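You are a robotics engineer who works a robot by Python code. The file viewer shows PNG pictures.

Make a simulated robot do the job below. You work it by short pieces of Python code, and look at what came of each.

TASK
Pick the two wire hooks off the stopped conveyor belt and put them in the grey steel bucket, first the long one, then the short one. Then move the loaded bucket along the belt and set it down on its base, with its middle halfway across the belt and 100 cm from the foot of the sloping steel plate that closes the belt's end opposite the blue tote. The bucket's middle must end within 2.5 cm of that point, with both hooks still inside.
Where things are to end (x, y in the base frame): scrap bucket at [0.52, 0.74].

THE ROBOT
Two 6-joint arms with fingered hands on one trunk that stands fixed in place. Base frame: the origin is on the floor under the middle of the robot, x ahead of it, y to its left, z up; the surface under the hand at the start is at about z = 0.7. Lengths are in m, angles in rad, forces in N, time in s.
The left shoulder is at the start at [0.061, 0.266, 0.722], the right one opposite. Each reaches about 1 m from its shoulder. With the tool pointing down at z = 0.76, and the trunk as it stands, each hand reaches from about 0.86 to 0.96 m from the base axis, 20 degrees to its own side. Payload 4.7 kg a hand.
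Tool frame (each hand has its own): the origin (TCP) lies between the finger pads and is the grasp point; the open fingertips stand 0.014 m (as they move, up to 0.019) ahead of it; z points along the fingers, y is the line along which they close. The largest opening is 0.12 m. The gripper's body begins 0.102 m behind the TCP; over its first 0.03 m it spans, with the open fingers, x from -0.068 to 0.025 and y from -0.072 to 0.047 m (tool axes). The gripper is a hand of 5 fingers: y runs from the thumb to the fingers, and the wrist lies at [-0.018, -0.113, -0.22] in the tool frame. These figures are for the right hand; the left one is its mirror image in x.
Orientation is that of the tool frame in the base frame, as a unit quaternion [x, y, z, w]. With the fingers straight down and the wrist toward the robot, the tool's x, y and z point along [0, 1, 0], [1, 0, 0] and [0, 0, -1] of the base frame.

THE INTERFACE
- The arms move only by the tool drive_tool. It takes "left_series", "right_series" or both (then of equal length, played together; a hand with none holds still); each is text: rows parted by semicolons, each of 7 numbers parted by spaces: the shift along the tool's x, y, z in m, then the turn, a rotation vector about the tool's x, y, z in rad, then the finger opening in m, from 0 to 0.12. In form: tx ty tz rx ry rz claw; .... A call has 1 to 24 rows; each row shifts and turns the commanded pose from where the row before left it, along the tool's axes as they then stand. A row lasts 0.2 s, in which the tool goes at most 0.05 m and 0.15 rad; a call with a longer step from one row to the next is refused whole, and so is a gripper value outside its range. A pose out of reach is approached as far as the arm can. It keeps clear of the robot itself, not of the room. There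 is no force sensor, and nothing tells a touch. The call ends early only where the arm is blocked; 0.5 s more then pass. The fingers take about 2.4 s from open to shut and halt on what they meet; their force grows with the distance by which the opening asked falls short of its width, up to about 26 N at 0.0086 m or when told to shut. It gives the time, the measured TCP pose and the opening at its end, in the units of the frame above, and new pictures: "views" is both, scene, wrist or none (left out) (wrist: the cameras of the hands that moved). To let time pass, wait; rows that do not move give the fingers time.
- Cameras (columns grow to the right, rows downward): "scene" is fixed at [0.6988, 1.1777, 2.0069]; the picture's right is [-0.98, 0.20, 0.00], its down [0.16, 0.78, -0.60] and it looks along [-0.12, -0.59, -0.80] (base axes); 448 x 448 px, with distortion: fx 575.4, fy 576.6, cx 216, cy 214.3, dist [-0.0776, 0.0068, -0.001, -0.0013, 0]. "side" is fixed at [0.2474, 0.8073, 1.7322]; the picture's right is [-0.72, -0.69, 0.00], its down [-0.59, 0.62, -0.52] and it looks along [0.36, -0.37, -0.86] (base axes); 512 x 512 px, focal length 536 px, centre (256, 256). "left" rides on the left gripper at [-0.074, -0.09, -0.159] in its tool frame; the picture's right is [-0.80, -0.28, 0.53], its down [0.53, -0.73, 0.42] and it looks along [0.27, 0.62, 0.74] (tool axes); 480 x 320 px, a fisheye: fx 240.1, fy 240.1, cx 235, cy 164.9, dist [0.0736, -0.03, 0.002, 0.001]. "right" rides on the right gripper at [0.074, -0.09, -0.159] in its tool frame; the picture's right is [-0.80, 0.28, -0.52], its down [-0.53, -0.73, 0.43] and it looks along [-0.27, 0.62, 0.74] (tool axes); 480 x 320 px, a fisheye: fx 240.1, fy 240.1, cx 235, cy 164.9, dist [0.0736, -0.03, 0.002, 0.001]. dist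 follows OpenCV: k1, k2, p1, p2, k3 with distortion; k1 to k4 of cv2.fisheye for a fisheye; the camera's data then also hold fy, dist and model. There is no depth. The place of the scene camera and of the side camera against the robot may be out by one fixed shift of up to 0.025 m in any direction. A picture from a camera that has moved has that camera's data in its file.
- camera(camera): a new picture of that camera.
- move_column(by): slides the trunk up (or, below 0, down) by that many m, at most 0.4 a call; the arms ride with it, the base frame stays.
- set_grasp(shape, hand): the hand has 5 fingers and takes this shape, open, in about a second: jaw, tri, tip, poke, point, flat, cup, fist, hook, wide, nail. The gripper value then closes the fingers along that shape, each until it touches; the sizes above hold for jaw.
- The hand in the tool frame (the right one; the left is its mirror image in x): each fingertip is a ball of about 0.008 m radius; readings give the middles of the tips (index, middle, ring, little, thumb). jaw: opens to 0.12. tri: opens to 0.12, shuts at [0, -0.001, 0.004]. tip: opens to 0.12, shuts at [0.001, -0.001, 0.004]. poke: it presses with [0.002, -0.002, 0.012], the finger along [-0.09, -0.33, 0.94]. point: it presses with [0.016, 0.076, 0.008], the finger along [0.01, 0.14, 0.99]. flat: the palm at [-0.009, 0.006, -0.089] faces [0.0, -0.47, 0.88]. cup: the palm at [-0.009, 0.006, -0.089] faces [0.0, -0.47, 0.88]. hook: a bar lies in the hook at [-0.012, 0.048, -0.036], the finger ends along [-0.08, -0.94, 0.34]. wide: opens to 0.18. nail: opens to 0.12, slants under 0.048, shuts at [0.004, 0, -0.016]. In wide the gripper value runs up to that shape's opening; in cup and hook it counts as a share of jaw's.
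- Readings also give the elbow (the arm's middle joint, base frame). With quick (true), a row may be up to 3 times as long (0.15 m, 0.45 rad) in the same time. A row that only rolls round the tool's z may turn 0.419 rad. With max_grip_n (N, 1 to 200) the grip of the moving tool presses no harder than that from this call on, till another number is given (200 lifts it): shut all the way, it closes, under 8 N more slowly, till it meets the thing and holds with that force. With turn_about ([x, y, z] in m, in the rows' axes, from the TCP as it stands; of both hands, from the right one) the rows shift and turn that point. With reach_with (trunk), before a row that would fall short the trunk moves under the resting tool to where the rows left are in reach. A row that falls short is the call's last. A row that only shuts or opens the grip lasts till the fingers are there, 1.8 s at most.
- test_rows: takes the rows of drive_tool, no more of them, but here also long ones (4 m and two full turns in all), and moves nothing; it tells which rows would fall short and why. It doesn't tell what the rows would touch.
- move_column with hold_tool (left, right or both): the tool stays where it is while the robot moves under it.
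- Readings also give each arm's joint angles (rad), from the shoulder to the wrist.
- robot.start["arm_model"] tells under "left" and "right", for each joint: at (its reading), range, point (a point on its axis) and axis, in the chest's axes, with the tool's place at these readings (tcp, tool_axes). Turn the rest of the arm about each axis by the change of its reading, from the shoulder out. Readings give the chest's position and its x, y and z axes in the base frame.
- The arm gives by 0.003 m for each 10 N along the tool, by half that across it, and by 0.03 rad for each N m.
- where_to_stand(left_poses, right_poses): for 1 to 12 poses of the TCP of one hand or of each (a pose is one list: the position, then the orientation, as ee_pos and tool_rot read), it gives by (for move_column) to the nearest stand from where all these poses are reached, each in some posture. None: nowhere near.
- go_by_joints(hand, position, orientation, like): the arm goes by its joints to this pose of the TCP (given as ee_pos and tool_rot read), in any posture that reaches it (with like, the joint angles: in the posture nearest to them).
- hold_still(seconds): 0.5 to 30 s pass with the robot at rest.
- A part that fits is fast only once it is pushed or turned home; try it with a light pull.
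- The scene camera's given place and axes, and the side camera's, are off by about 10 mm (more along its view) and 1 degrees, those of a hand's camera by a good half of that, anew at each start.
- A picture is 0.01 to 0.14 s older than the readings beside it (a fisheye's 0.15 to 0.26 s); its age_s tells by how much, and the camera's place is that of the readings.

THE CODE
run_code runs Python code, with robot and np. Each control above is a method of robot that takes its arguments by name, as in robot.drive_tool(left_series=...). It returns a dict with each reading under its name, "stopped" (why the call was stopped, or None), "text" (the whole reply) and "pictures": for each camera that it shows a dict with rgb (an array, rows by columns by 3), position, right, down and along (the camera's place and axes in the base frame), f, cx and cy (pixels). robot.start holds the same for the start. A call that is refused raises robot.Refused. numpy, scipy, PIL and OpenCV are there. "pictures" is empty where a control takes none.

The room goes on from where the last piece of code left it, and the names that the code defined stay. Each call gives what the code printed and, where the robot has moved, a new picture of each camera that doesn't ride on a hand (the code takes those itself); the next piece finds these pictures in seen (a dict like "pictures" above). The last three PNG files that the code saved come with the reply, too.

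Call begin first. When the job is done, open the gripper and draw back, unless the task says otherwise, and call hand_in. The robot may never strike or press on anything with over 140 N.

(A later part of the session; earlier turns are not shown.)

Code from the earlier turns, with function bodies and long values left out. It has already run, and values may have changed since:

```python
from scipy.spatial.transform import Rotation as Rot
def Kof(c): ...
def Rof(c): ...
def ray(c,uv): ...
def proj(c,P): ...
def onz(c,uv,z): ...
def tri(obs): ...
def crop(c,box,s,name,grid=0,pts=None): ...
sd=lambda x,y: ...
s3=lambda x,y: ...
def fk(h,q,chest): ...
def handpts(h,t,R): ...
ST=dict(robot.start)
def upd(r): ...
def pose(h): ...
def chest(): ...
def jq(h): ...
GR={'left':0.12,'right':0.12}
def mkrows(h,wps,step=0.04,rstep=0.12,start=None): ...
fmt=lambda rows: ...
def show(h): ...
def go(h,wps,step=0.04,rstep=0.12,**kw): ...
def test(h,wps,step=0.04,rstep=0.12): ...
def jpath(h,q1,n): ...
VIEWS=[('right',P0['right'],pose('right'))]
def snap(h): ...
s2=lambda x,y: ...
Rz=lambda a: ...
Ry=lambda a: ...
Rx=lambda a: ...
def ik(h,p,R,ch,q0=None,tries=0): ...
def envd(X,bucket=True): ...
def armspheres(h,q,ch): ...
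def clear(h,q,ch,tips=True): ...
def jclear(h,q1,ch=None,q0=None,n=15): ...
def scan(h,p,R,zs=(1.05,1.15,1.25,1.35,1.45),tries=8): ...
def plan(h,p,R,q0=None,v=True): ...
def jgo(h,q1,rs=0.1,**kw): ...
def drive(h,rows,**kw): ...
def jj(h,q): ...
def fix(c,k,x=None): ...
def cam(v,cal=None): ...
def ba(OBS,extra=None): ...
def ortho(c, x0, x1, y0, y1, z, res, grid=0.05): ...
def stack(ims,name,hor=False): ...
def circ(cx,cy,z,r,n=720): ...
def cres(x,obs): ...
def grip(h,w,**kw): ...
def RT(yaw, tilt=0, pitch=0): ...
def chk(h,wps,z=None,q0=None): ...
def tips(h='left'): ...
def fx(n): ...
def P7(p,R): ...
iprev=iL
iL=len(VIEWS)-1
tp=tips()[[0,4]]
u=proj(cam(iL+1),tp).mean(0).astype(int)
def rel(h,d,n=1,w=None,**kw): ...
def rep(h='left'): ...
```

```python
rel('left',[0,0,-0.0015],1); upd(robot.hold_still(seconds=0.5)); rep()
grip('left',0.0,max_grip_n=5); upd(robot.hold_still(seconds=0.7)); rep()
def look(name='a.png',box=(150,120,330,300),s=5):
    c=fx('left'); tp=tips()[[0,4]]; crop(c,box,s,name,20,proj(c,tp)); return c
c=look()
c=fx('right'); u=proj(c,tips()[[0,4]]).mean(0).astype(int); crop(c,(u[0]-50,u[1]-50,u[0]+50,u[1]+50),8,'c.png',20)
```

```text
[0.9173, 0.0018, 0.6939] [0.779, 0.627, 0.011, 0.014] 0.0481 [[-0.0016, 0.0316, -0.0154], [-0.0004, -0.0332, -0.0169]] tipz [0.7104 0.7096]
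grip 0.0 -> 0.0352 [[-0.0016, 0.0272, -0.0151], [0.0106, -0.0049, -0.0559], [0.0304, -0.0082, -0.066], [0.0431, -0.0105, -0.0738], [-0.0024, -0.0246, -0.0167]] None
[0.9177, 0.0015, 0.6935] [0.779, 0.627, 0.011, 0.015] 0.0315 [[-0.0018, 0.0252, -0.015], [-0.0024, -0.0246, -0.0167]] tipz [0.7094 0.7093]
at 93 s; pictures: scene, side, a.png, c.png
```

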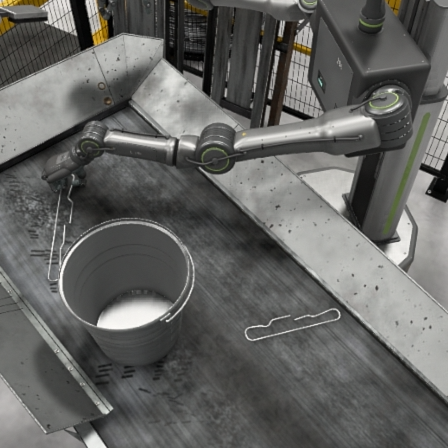

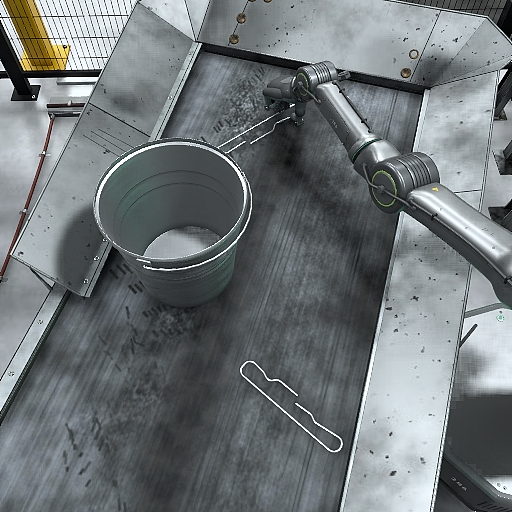

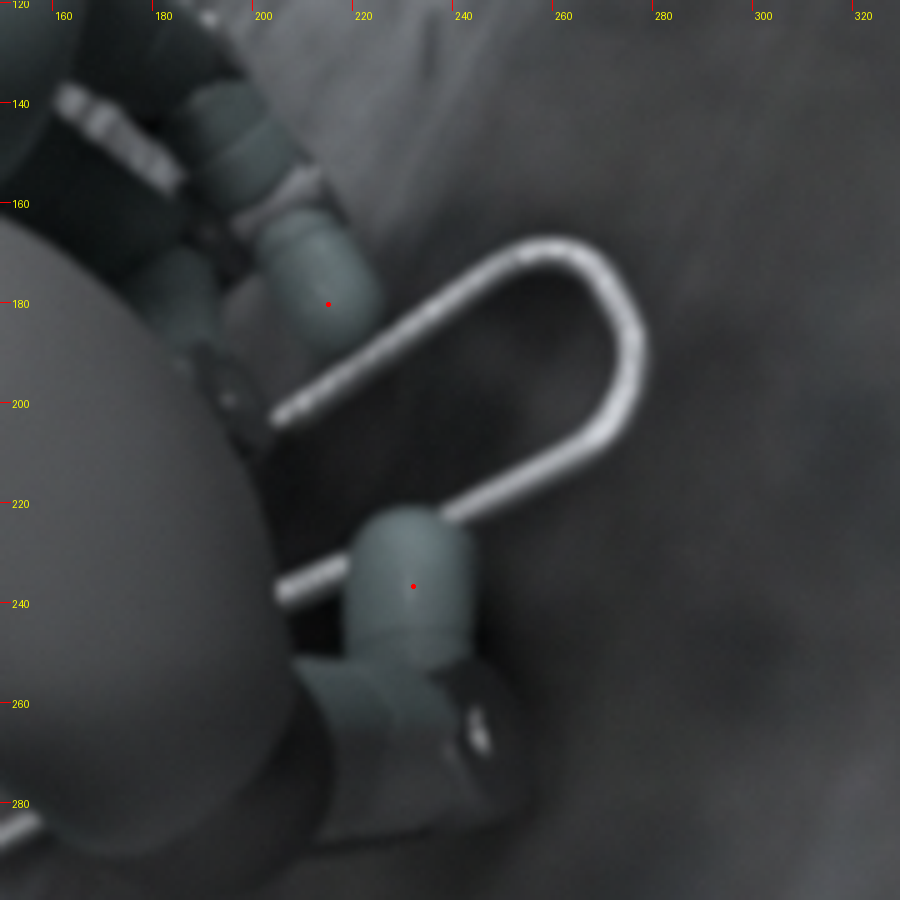

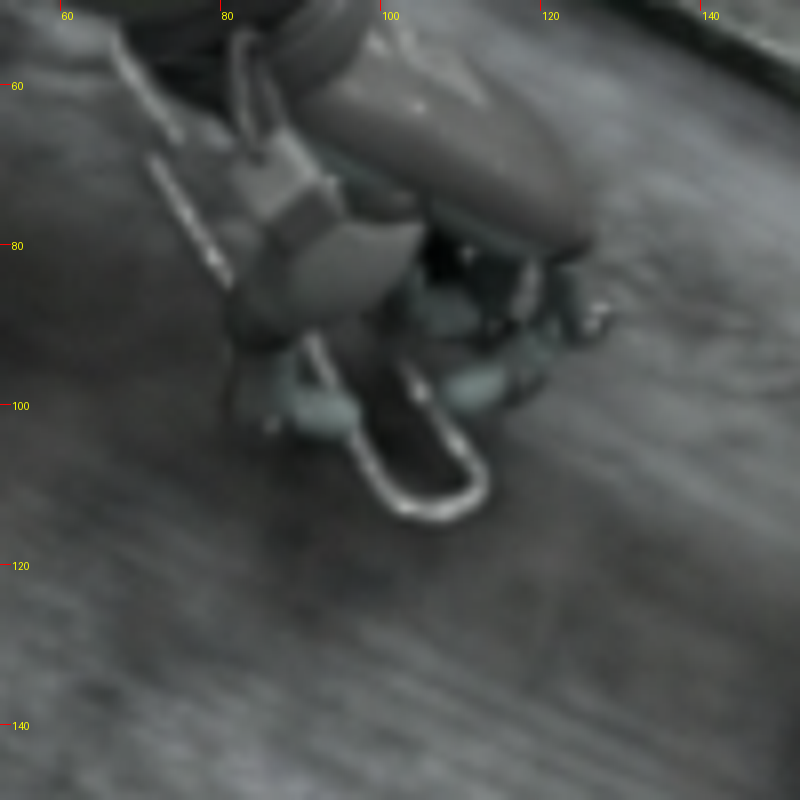

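```python
upd(robot.hold_still(seconds=0.5)); rep()
rel('left',[0,0.0,0.032],5); upd(robot.hold_still(seconds=0.5)); rep()
c=look()
c=fx('right'); u=proj(c,tips()[[0,4]]).mean(0).astype(int); crop(c,(u[0]-70,u[1]-70,u[0]+50,u[1]+50),7,'c.png',20)
```

```text
[0.9179, 0.0019, 0.6932] [0.779, 0.627, 0.011, 0.015] 0.0315 [[-0.003, 0.0245, -0.0154], [-0.0031, -0.0239, -0.0167]] tipz [0.7095 0.709 ]
[0.9153, 0.0033, 0.7225] [0.779, 0.627, 0.009, 0.015] 0.0312 [[-0.003, 0.0245, -0.0154], [-0.0036, -0.0236, -0.0168]] tipz [0.7388 0.7385]
at 95 s; pictures: scene, side, a.png, c.png
```

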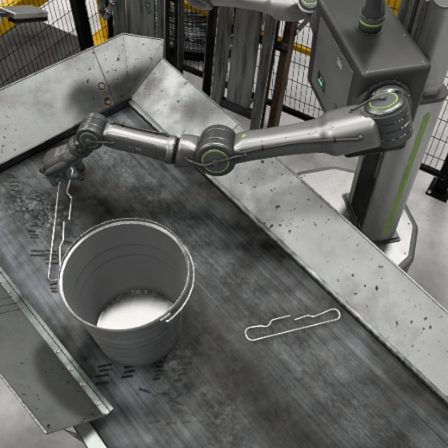

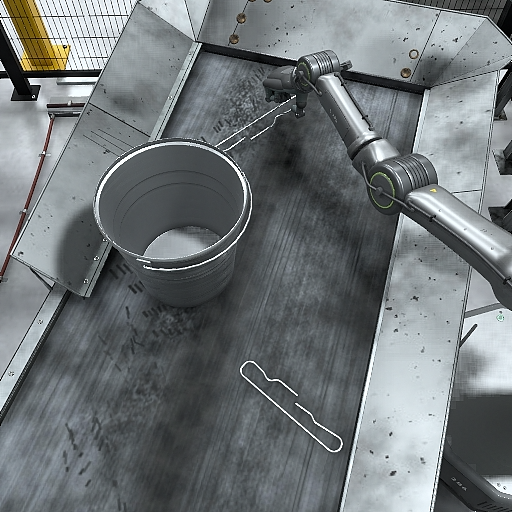

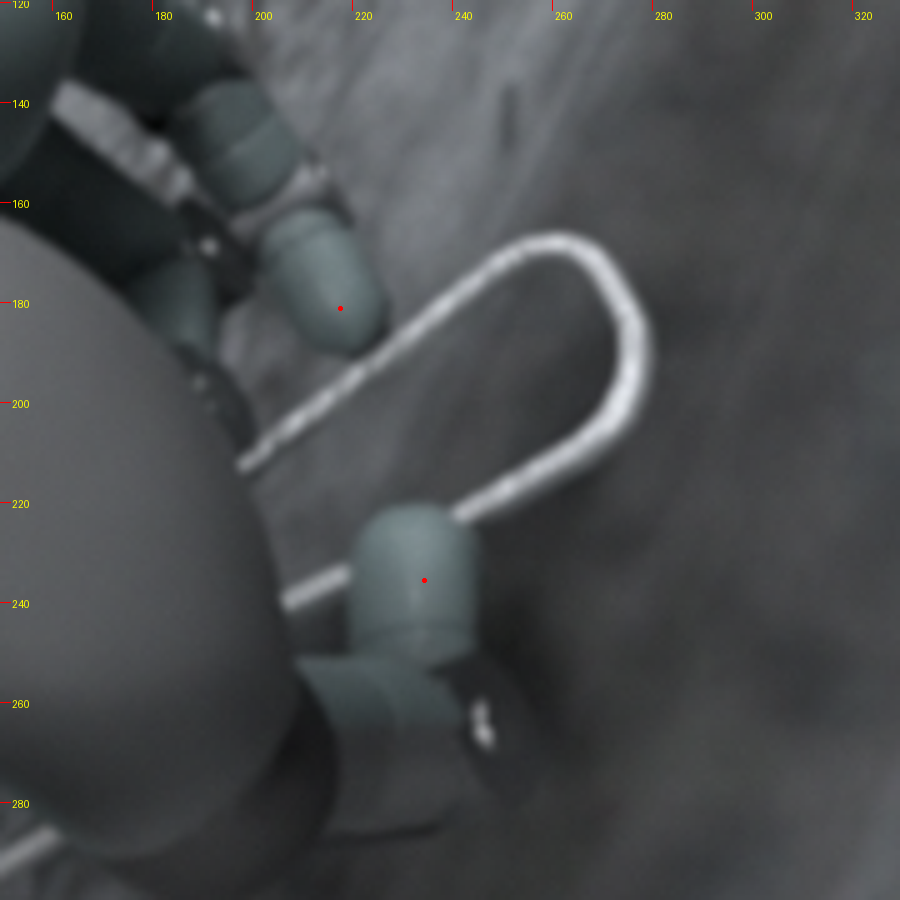

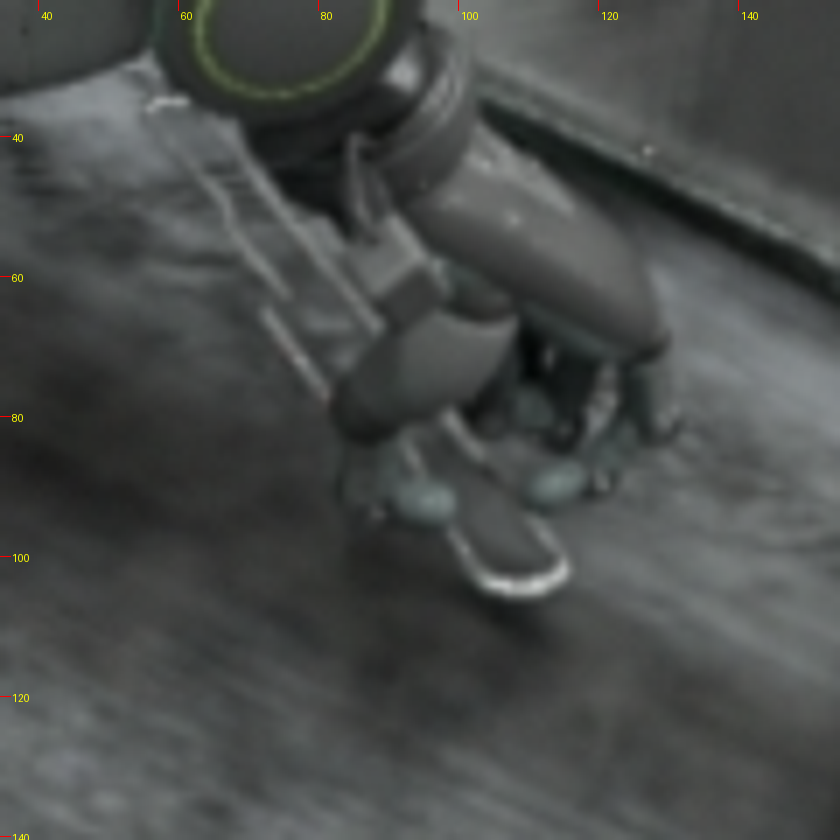

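```python
F=np.array([0.962,0.328,0.702]); p0,R0=pose('left'); pin=np.array([-0.003,0,-0.008]); g0=p0+R0@pin
Lh=np.linalg.norm(F-g0); dh=(F-g0)*[1,1,0]; dh/=np.linalg.norm(dh); ax=np.cross([0,0,1.],dh)
th0=np.degrees(np.arcsin((g0[2]-F[2])/Lh)); print(Lh,dh,th0)
def arc(th,sh=(0,0,0)):
    Rr_=Rot.from_rotvec(ax*np.radians(th-th0)).as_matrix(); Rh=Rot.from_rotvec(ax*np.radians(th-th0)).as_matrix()@R0
    g=F+Rr_@(g0-F)+sh; return g-Rh@pin,Rh
W=[arc(t,np.array([-0.04,-0.01,0])*max(0,t-10)/50) for t in(10,20,30,40,50,60)]
chk('left',W); test('left',W)
```

```text
0.33220087133518966 [ 0.1438  0.9896 -0.    ] 4.9231774011467815
[0.9157 0.0064 0.7514] e 0.000 [ 1.28  0.01  0.    0.62  0.21 -1.13  0.15] {'plate': 0.081, 'belt': 0.085}
[0.9097 0.0178 0.8071] e 0.000 [ 1.26  0.09  0.    0.77  0.4  -1.24  0.19] {'plate': 0.084}
[0.905  0.0385 0.8596] e 0.000 [ 1.26  0.18  0.    0.85  0.61 -1.29  0.24] {'plate': 0.091}
[0.9016 0.0679 0.9073] e 0.000 [ 1.26  0.28  0.    0.87  0.82 -1.31  0.28] {'bucket': 0.081}
[0.8993 0.1051 0.9487] e 0.000 [ 1.26  0.37  0.    0.85  1.04 -1.3   0.3 ] {'bucket': 0.044}
[0.8979 0.1487 0.9827] e 0.000 [ 1.26  0.46  0.    0.79  1.27 -1.27  0.29] {'bucket': 0.017}
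11 every row is in reach
left fingertips at the last pose, as now bent (base frame): [[0.923, 0.153, 0.997], [0.902, 0.207, 1.013], [0.904, 0.225, 1.003], [0.905, 0.239, 0.995], [0.877, 0.161, 0.994]]
at 95 s; pictures: scene, side
```

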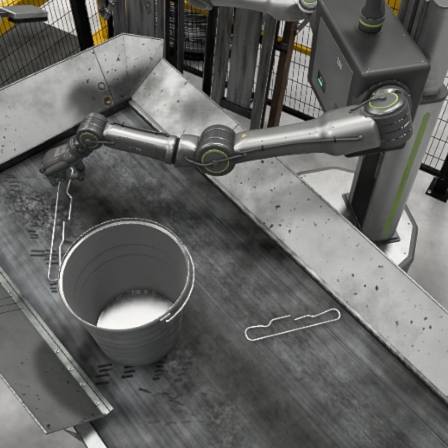

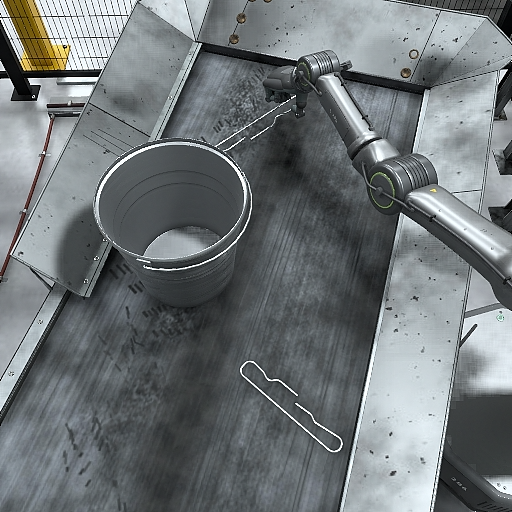

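```python
shf=lambda t:np.array([-0.06,-0.11,0])*max(0,t-5)/55
W=[arc(t,shf(t)) for t in(10,15,20,25,30,35,40,45,50,55,60)]
chk('left',W[1::2]+W[-1:])
go('left',W[:6],step=0.015,rstep=0.045); upd(robot.hold_still(seconds=0.5)); rep()
c=look()
c=fx('right'); crop(c,(0,0,240,160),5,'c.png',20)
```

```text
[ 0.9056 -0.0081  0.7796] e 0.000 [ 1.26  0.02  0.    0.73  0.28 -1.21  0.19] {'plate': 0.078}
[ 0.8974 -0.01    0.8339] e 0.000 [ 1.26  0.08  0.    0.84  0.45 -1.28  0.26] {'plate': 0.083}
[ 0.8904 -0.0028  0.8841] e 0.000 [ 1.26  0.14  0.    0.91  0.63 -1.31  0.33] {'plate': 0.088}
[0.8846 0.0126 0.9289] e 0.000 [ 1.25  0.22  0.    0.96  0.82 -1.31  0.4 ] {'plate': 0.093}
[0.8799 0.0352 0.9667] e 0.000 [ 1.23  0.29  0.    0.98  1.01 -1.28  0.46] {'plate': 0.096, 'bucket': 0.081}
[0.8779 0.0487 0.9827] e 0.000 [ 1.22  0.32  0.    0.99  1.1  -1.25  0.48] {'plate': 0.097, 'bucket': 0.065}
MSG ["left joints allow a turn about the tool's z of: [0.698, -1.047]"]
t 98.4 left [0.8903, -0.0037, 0.8838] [0.749, 0.61, -0.18, 0.188] w 0.0312 q [1.269, 0.141, 0.0, 0.913, 0.625, -1.316, 0.342] chestz 1.0159 stopped None
[0.8899, -0.0035, 0.8837] [0.749, 0.61, -0.179, 0.188] 0.0312 [[-0.003, 0.0245, -0.0154], [-0.0036, -0.0236, -0.0168]] tipz [0.9001 0.8985]
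at 99 s; pictures: scene, side, a.png, c.png
```

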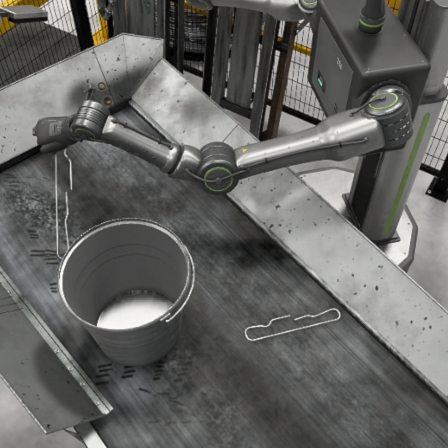

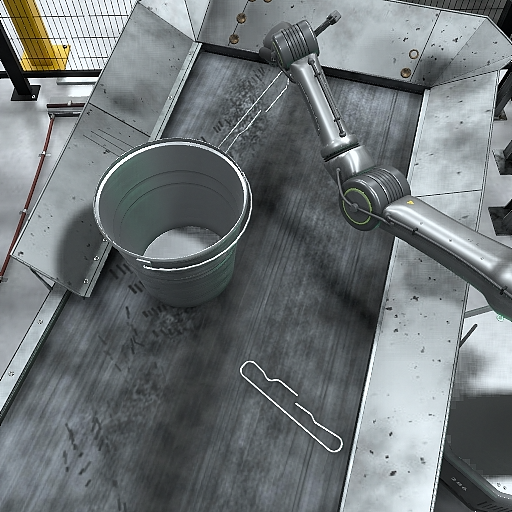

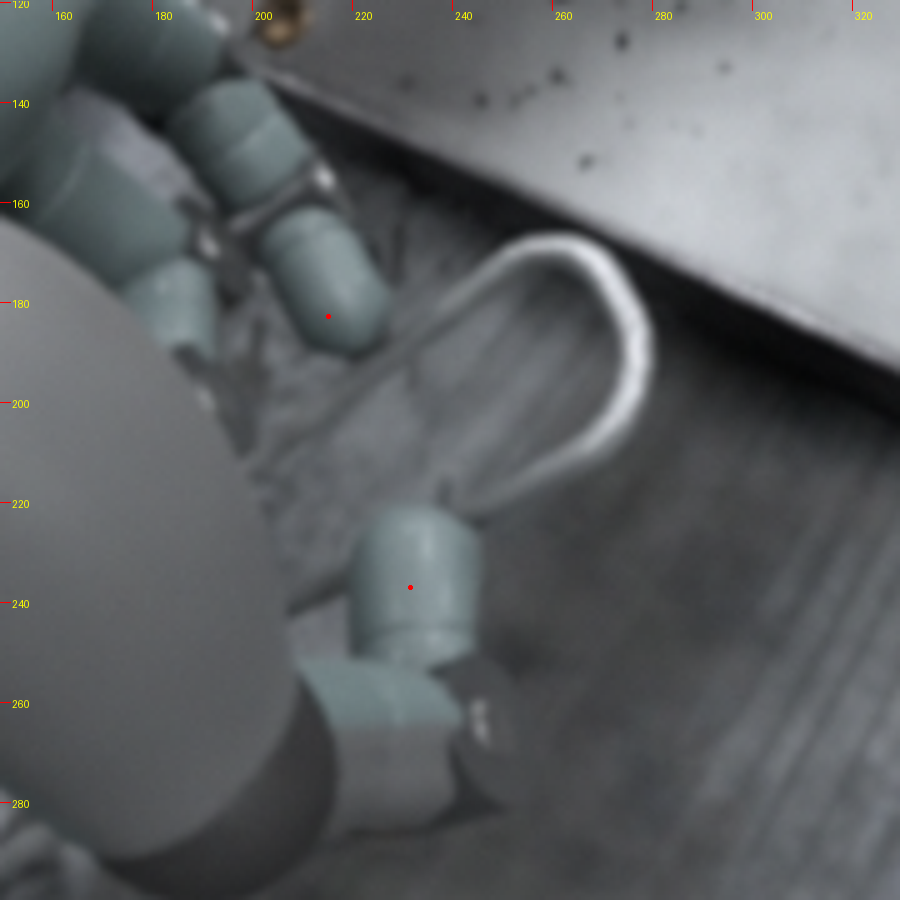

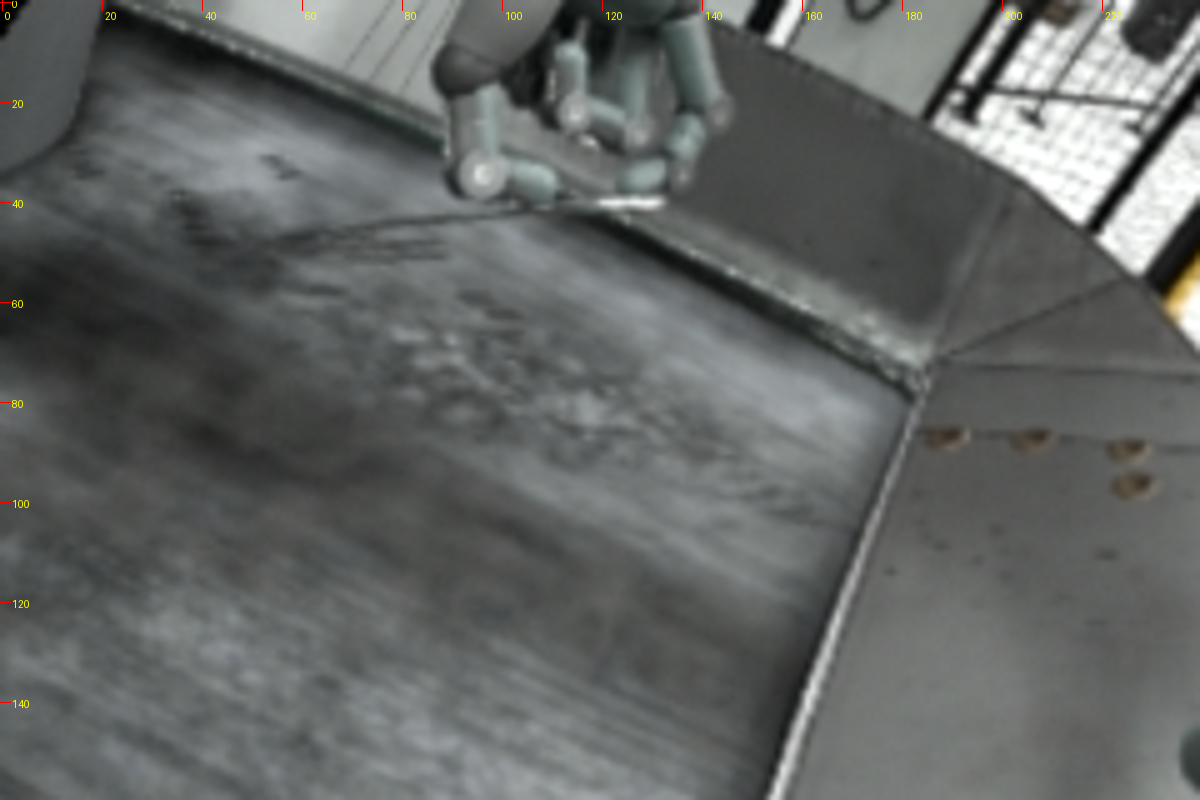

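```python
W2=W[6:]+[arc(65,np.array([-0.085,-0.14,0.0])),arc(70,np.array([-0.115,-0.165,0.003])),arc(75,np.array([-0.15,-0.185,0.02]))]
chk('left',W2[3:])
go('left',W2,step=0.015,rstep=0.045); upd(robot.hold_still(seconds=0.5)); rep()
c=look()
c=fx('right'); crop(c,(0,0,240,160),5,'c.png',20)
```

```text
[0.8799 0.0352 0.9667] e 0.000 [ 1.23  0.29  0.    0.98  1.   -1.28  0.46] {'plate': 0.096, 'bucket': 0.081}
[0.8779 0.0487 0.9827] e 0.000 [ 1.22  0.32  0.    0.99  1.1  -1.25  0.48] {'plate': 0.097, 'bucket': 0.065}
[0.8565 0.0436 0.9965] e 0.000 [ 1.16  0.33  0.    1.12  1.14 -1.24  0.59] {'plate': 0.086, 'bucket': 0.063}
[0.8303 0.0445 1.0111] e 0.000 [ 1.1   0.34  0.    1.26  1.18 -1.23  0.7 ] {'plate': 0.075, 'bucket': 0.058}
[0.7992 0.0514 1.0374] e 0.000 [ 1.06  0.37  0.    1.4   1.23 -1.22  0.83] {'plate': 0.068, 'belt': 0.087, 'bucket': 0.058}
MSG ["left joints allow a turn about the tool's z of: [1.396, -1.571]"]
t 104.1 left [0.801, 0.0501, 1.0383] [0.629, 0.522, -0.413, 0.403] w 0.031 q [1.065, 0.363, 0.0, 1.401, 1.216, -1.22, 0.838] chestz 1.0162 stopped None
[0.8011, 0.0501, 1.0383] [0.629, 0.522, -0.413, 0.403] 0.031 [[-0.003, 0.0245, -0.0154], [-0.0036, -0.0236, -0.0168]] tipz [1.0481 1.0455]
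at 105 s; pictures: scene, side, a.png, c.png
```

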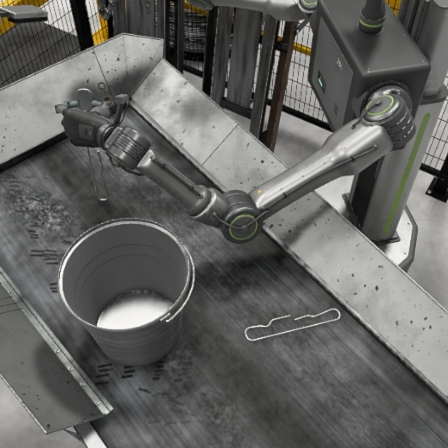

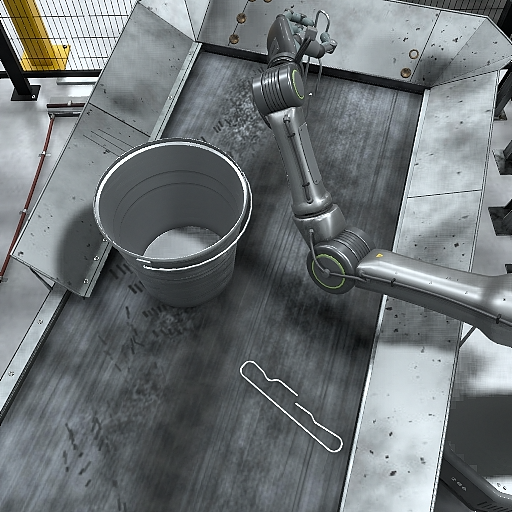

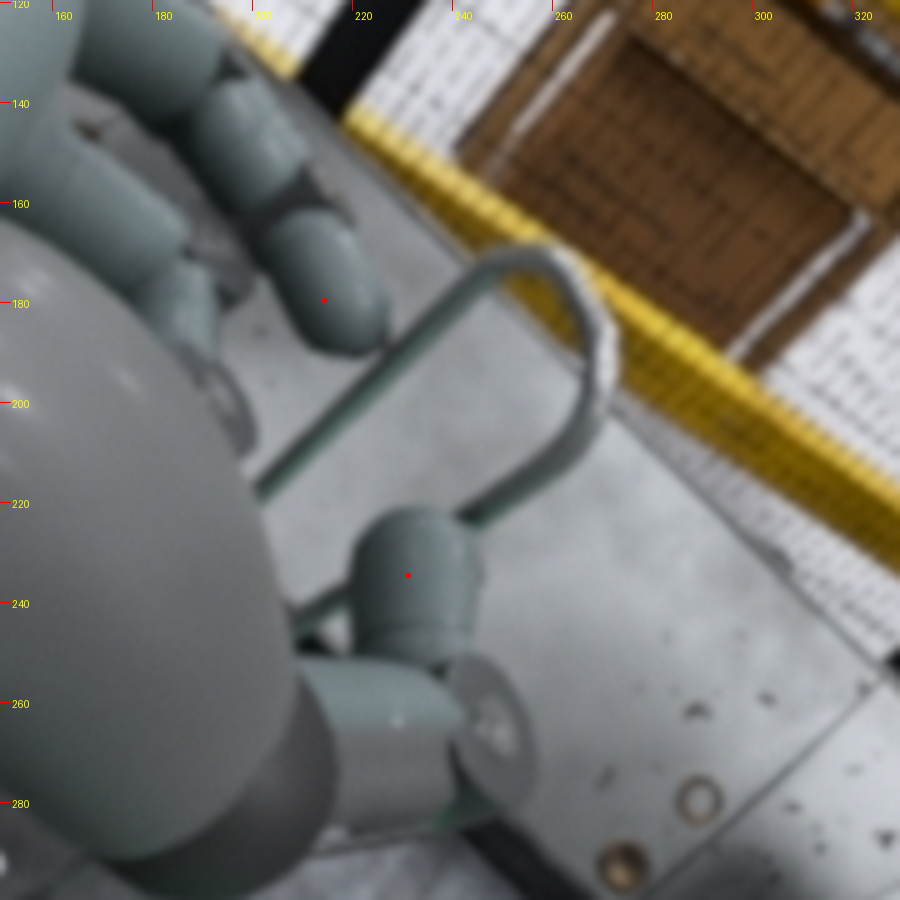

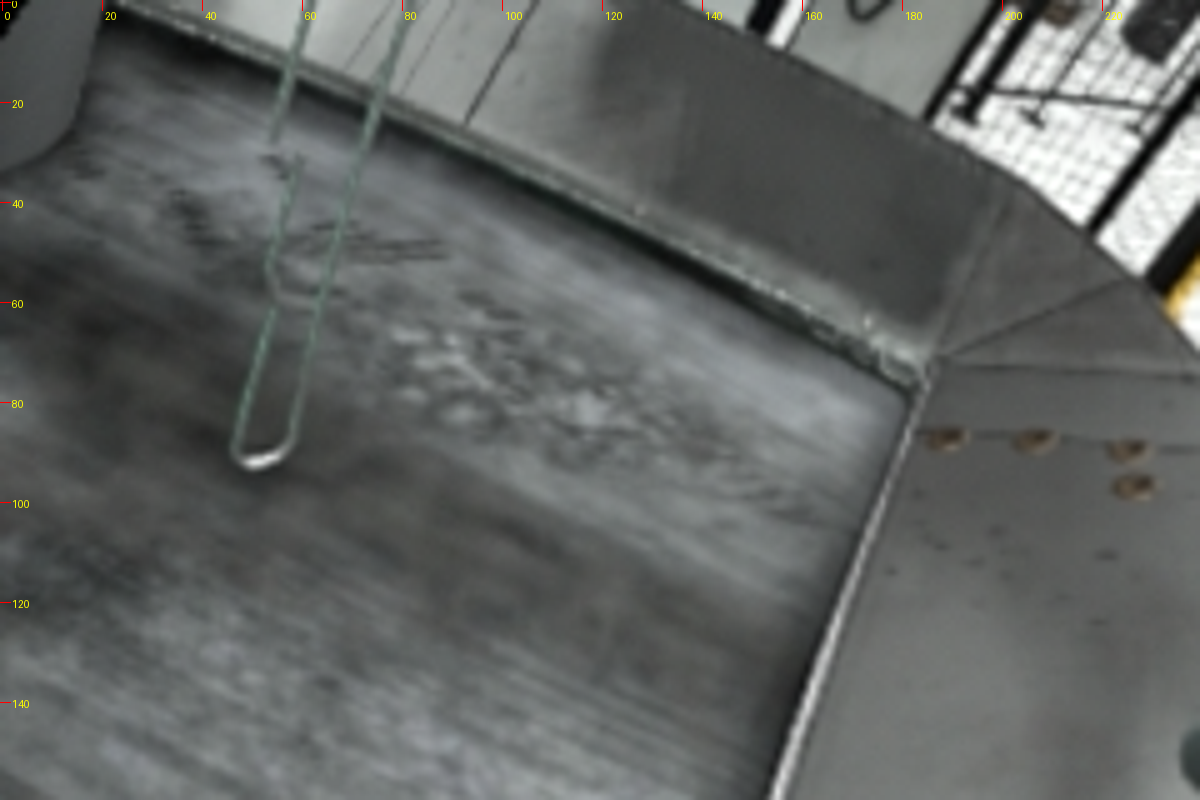

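```python
grip('left',0.0,max_grip_n=8); rep()
q=chk('left',[([0.80,0.05,1.158],pose('left')[1]),([0.68,0.2,1.17],RT(10,75))],1.136)
q=chk('left',[([0.68,0.2,1.33],RT(10,75)),([0.70,0.38,1.33],RT(25,75)),([0.745,0.535,1.33],RT(30,75)),([0.745,0.535,1.1],RT(30,75)),([0.735,0.555,1.045],RT(30,75)),([0.78,0.48,1.035],RT(30,65)),([0.82,0.41,1.0],RT(30,50))],1.296,q)
c=look()
```

```text
grip 0.0 -> 0.0302 [[-0.0021, 0.0247, -0.015], [0.0105, -0.004, -0.0699], [0.0303, -0.0055, -0.0768], [0.0445, -0.0066, -0.0849], [-0.0029, -0.0236, -0.0164]] None
[0.8011, 0.0501, 1.0382] [0.629, 0.522, -0.413, 0.403] 0.0302 [[-0.0021, 0.0247, -0.015], [-0.0029, -0.0236, -0.0164]] tipz [1.0471 1.0446]
[0.8   0.05  1.158] e 0.000 [ 1.06  0.36  0.    1.39  1.21 -1.22  0.83] {'mach': 0.05}
[0.68 0.2  1.17] e 0.000 [ 0.76  0.77  0.    2.01  1.18 -1.14  1.48] {}
[0.68 0.2  1.33] e 0.000 [ 0.76  0.77  0.    2.01  1.18 -1.14  1.48] {'mach': 0.079}
[0.7  0.38 1.33] e 0.000 [ 0.56  1.16  0.    1.88  1.31 -0.82  1.49] {}
[0.745 0.535 1.33 ] e 0.000 [ 0.58  1.24  0.    1.45  1.69 -0.79  1.01] {}
[0.745 0.535 1.1  ] e 0.000 [ 0.34  0.99  0.    1.36  1.81 -0.62  0.56] {'bucket': 0.099}
[0.735 0.555 1.045] e 0.000 [ 0.3   0.95  0.    1.25  1.97 -0.63  0.32] {'bucket': 0.046}
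[0.78  0.48  1.035] e 0.000 [ 0.41  0.83  0.    1.36  1.38 -0.71  0.7 ] {'bucket': 0.065}
[0.82 0.41 1.  ] e 0.000 [ 0.55  0.66  0.    1.39  0.88 -0.94  0.85] {'bucket': 0.085}
at 105 s; pictures: scene, side, a.png
```

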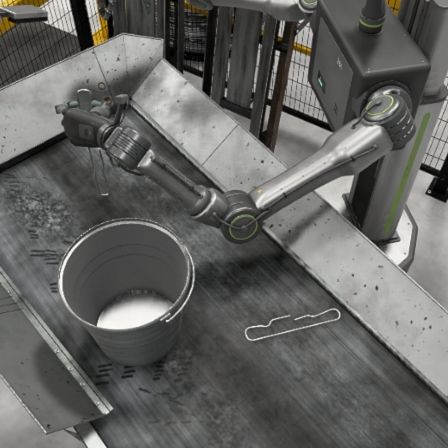

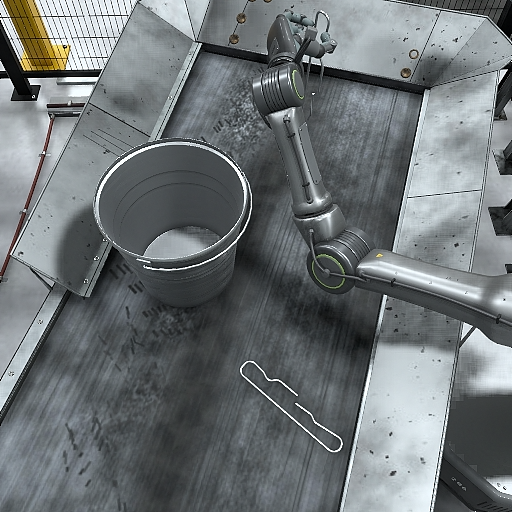

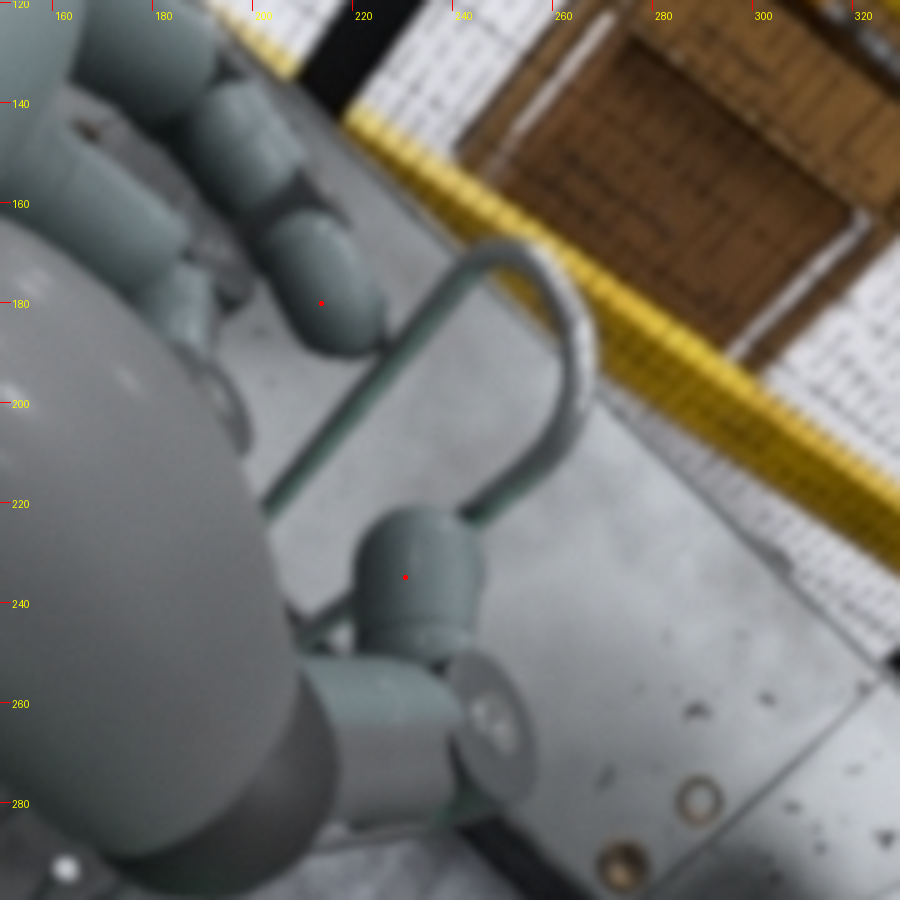

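```python
upd(robot.move_column(by=0.11)); show('left'); print(ST['left_width'])
go('left',[([0.68,0.2,1.16],RT(10,75))],step=0.015,rstep=0.04)
upd(robot.move_column(by=0.17)); show('left')
upd(robot.hold_still(seconds=0.5)); rep()
c=look()
c=fx('right'); crop(c,(0,0,240,240),4,'c.png',20)
```

```text
t 107.3 left [0.8004, 0.0496, 1.1467] [0.629, 0.522, -0.413, 0.403] w 0.0299 q [1.065, 0.365, 0.0, 1.405, 1.216, -1.222, 0.841] chestz 1.1242 stopped None
0.0299
MSG ["left joints allow a turn about the tool's z of: [2.967, -1.396]"]
t 110.5 left [0.6809, 0.2008, 1.1629] [0.509, 0.609, -0.39, 0.466] w 0.0291 q [0.764, 0.782, 0.0, 2.012, 1.185, -1.14, 1.492] chestz 1.1242 stopped None
t 113.2 left [0.6816, 0.2033, 1.3306] [0.51, 0.609, -0.391, 0.466] w 0.0291 q [0.768, 0.789, 0.0, 2.012, 1.19, -1.141, 1.496] chestz 1.2919 stopped None
[0.6795, 0.2015, 1.332] [0.51, 0.609, -0.39, 0.466] 0.0291 [[-0.002, 0.0241, -0.0145], [-0.0019, -0.0221, -0.0171]] tipz [1.3377 1.3383]
at 114 s; pictures: scene, side, a.png, c.png
```

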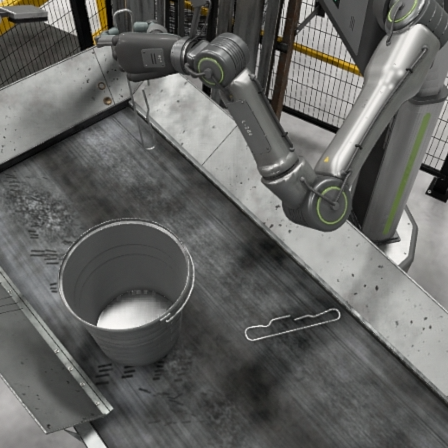

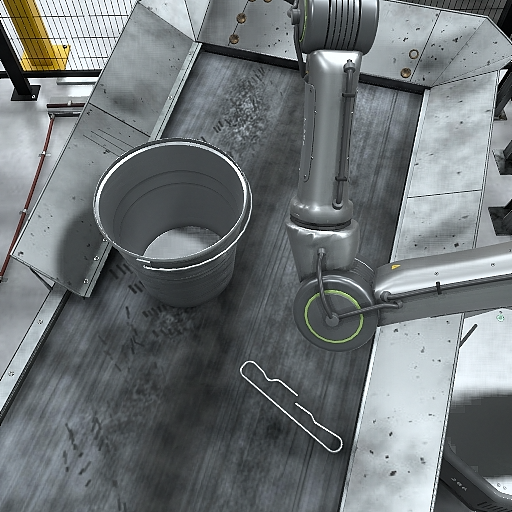

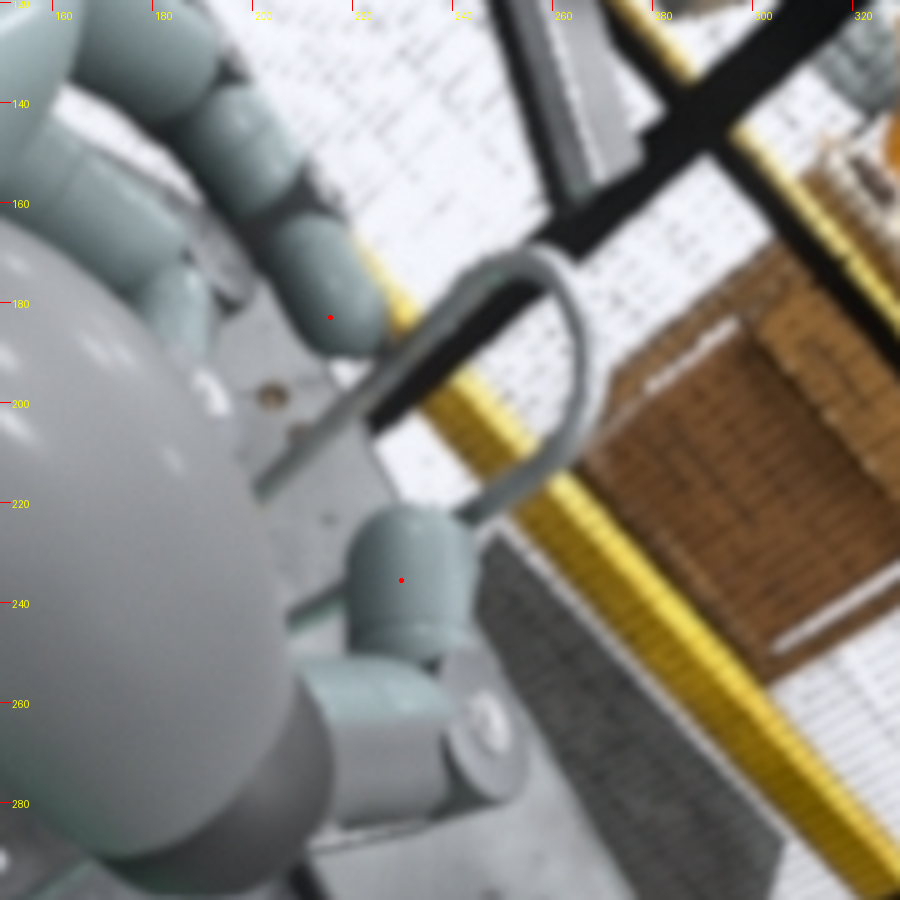

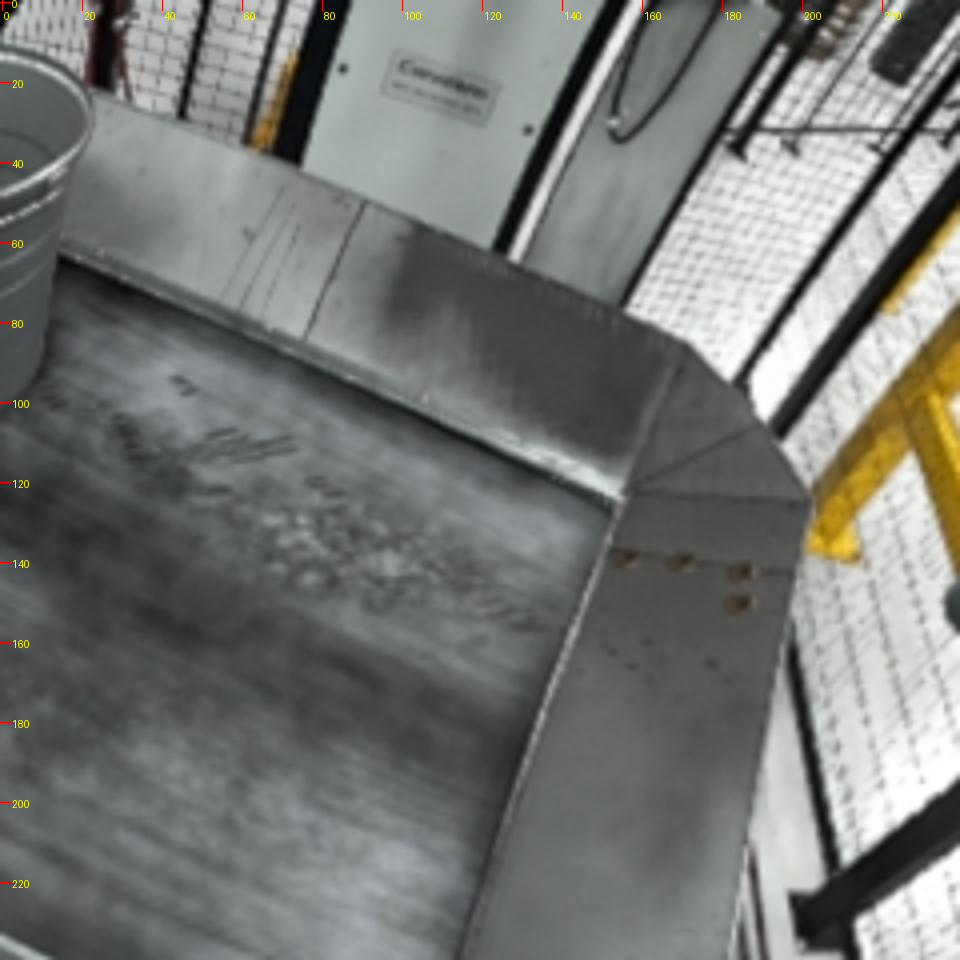

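```python
go('left',[([0.70,0.36,1.345],RT(22,75)),([0.755,0.50,1.345],RT(30,75))],step=0.012,rstep=0.04)
upd(robot.hold_still(seconds=1.5)); rep()
c=look()
cs,cc=fx('side'),fx('scene')
p,R=pose('left'); g=p+R@pin; ln=np.array([g-[0,0,s] for s in np.linspace(0,0.337,6)])
crop(cs,(60,60,300,320),4,'b.png',20,proj(cs,ln)); crop(cc,(20,120,240,380),4,'c.png',20,proj(cc,ln))
```

```text
MSG ["left joints allow a turn about the tool's z of: [2.094, -1.571]"]
MSG ["left joints allow a turn about the tool's z of: [1.745, -1.571]"]
t 120.9 left [0.7576, 0.4996, 1.3452] [0.397, 0.684, -0.308, 0.529] w 0.0289 q [0.644, 1.204, 0.0, 1.511, 1.56, -0.824, 1.141] chestz 1.2917 stopped None
[0.7573, 0.4999, 1.3455] [0.396, 0.685, -0.307, 0.529] 0.0293 [[-0.0033, 0.0243, -0.0144], [-0.0029, -0.023, -0.0173]] tipz [1.3523 1.3527]
at 122 s; pictures: scene, side, a.png, b.png, c.png
```

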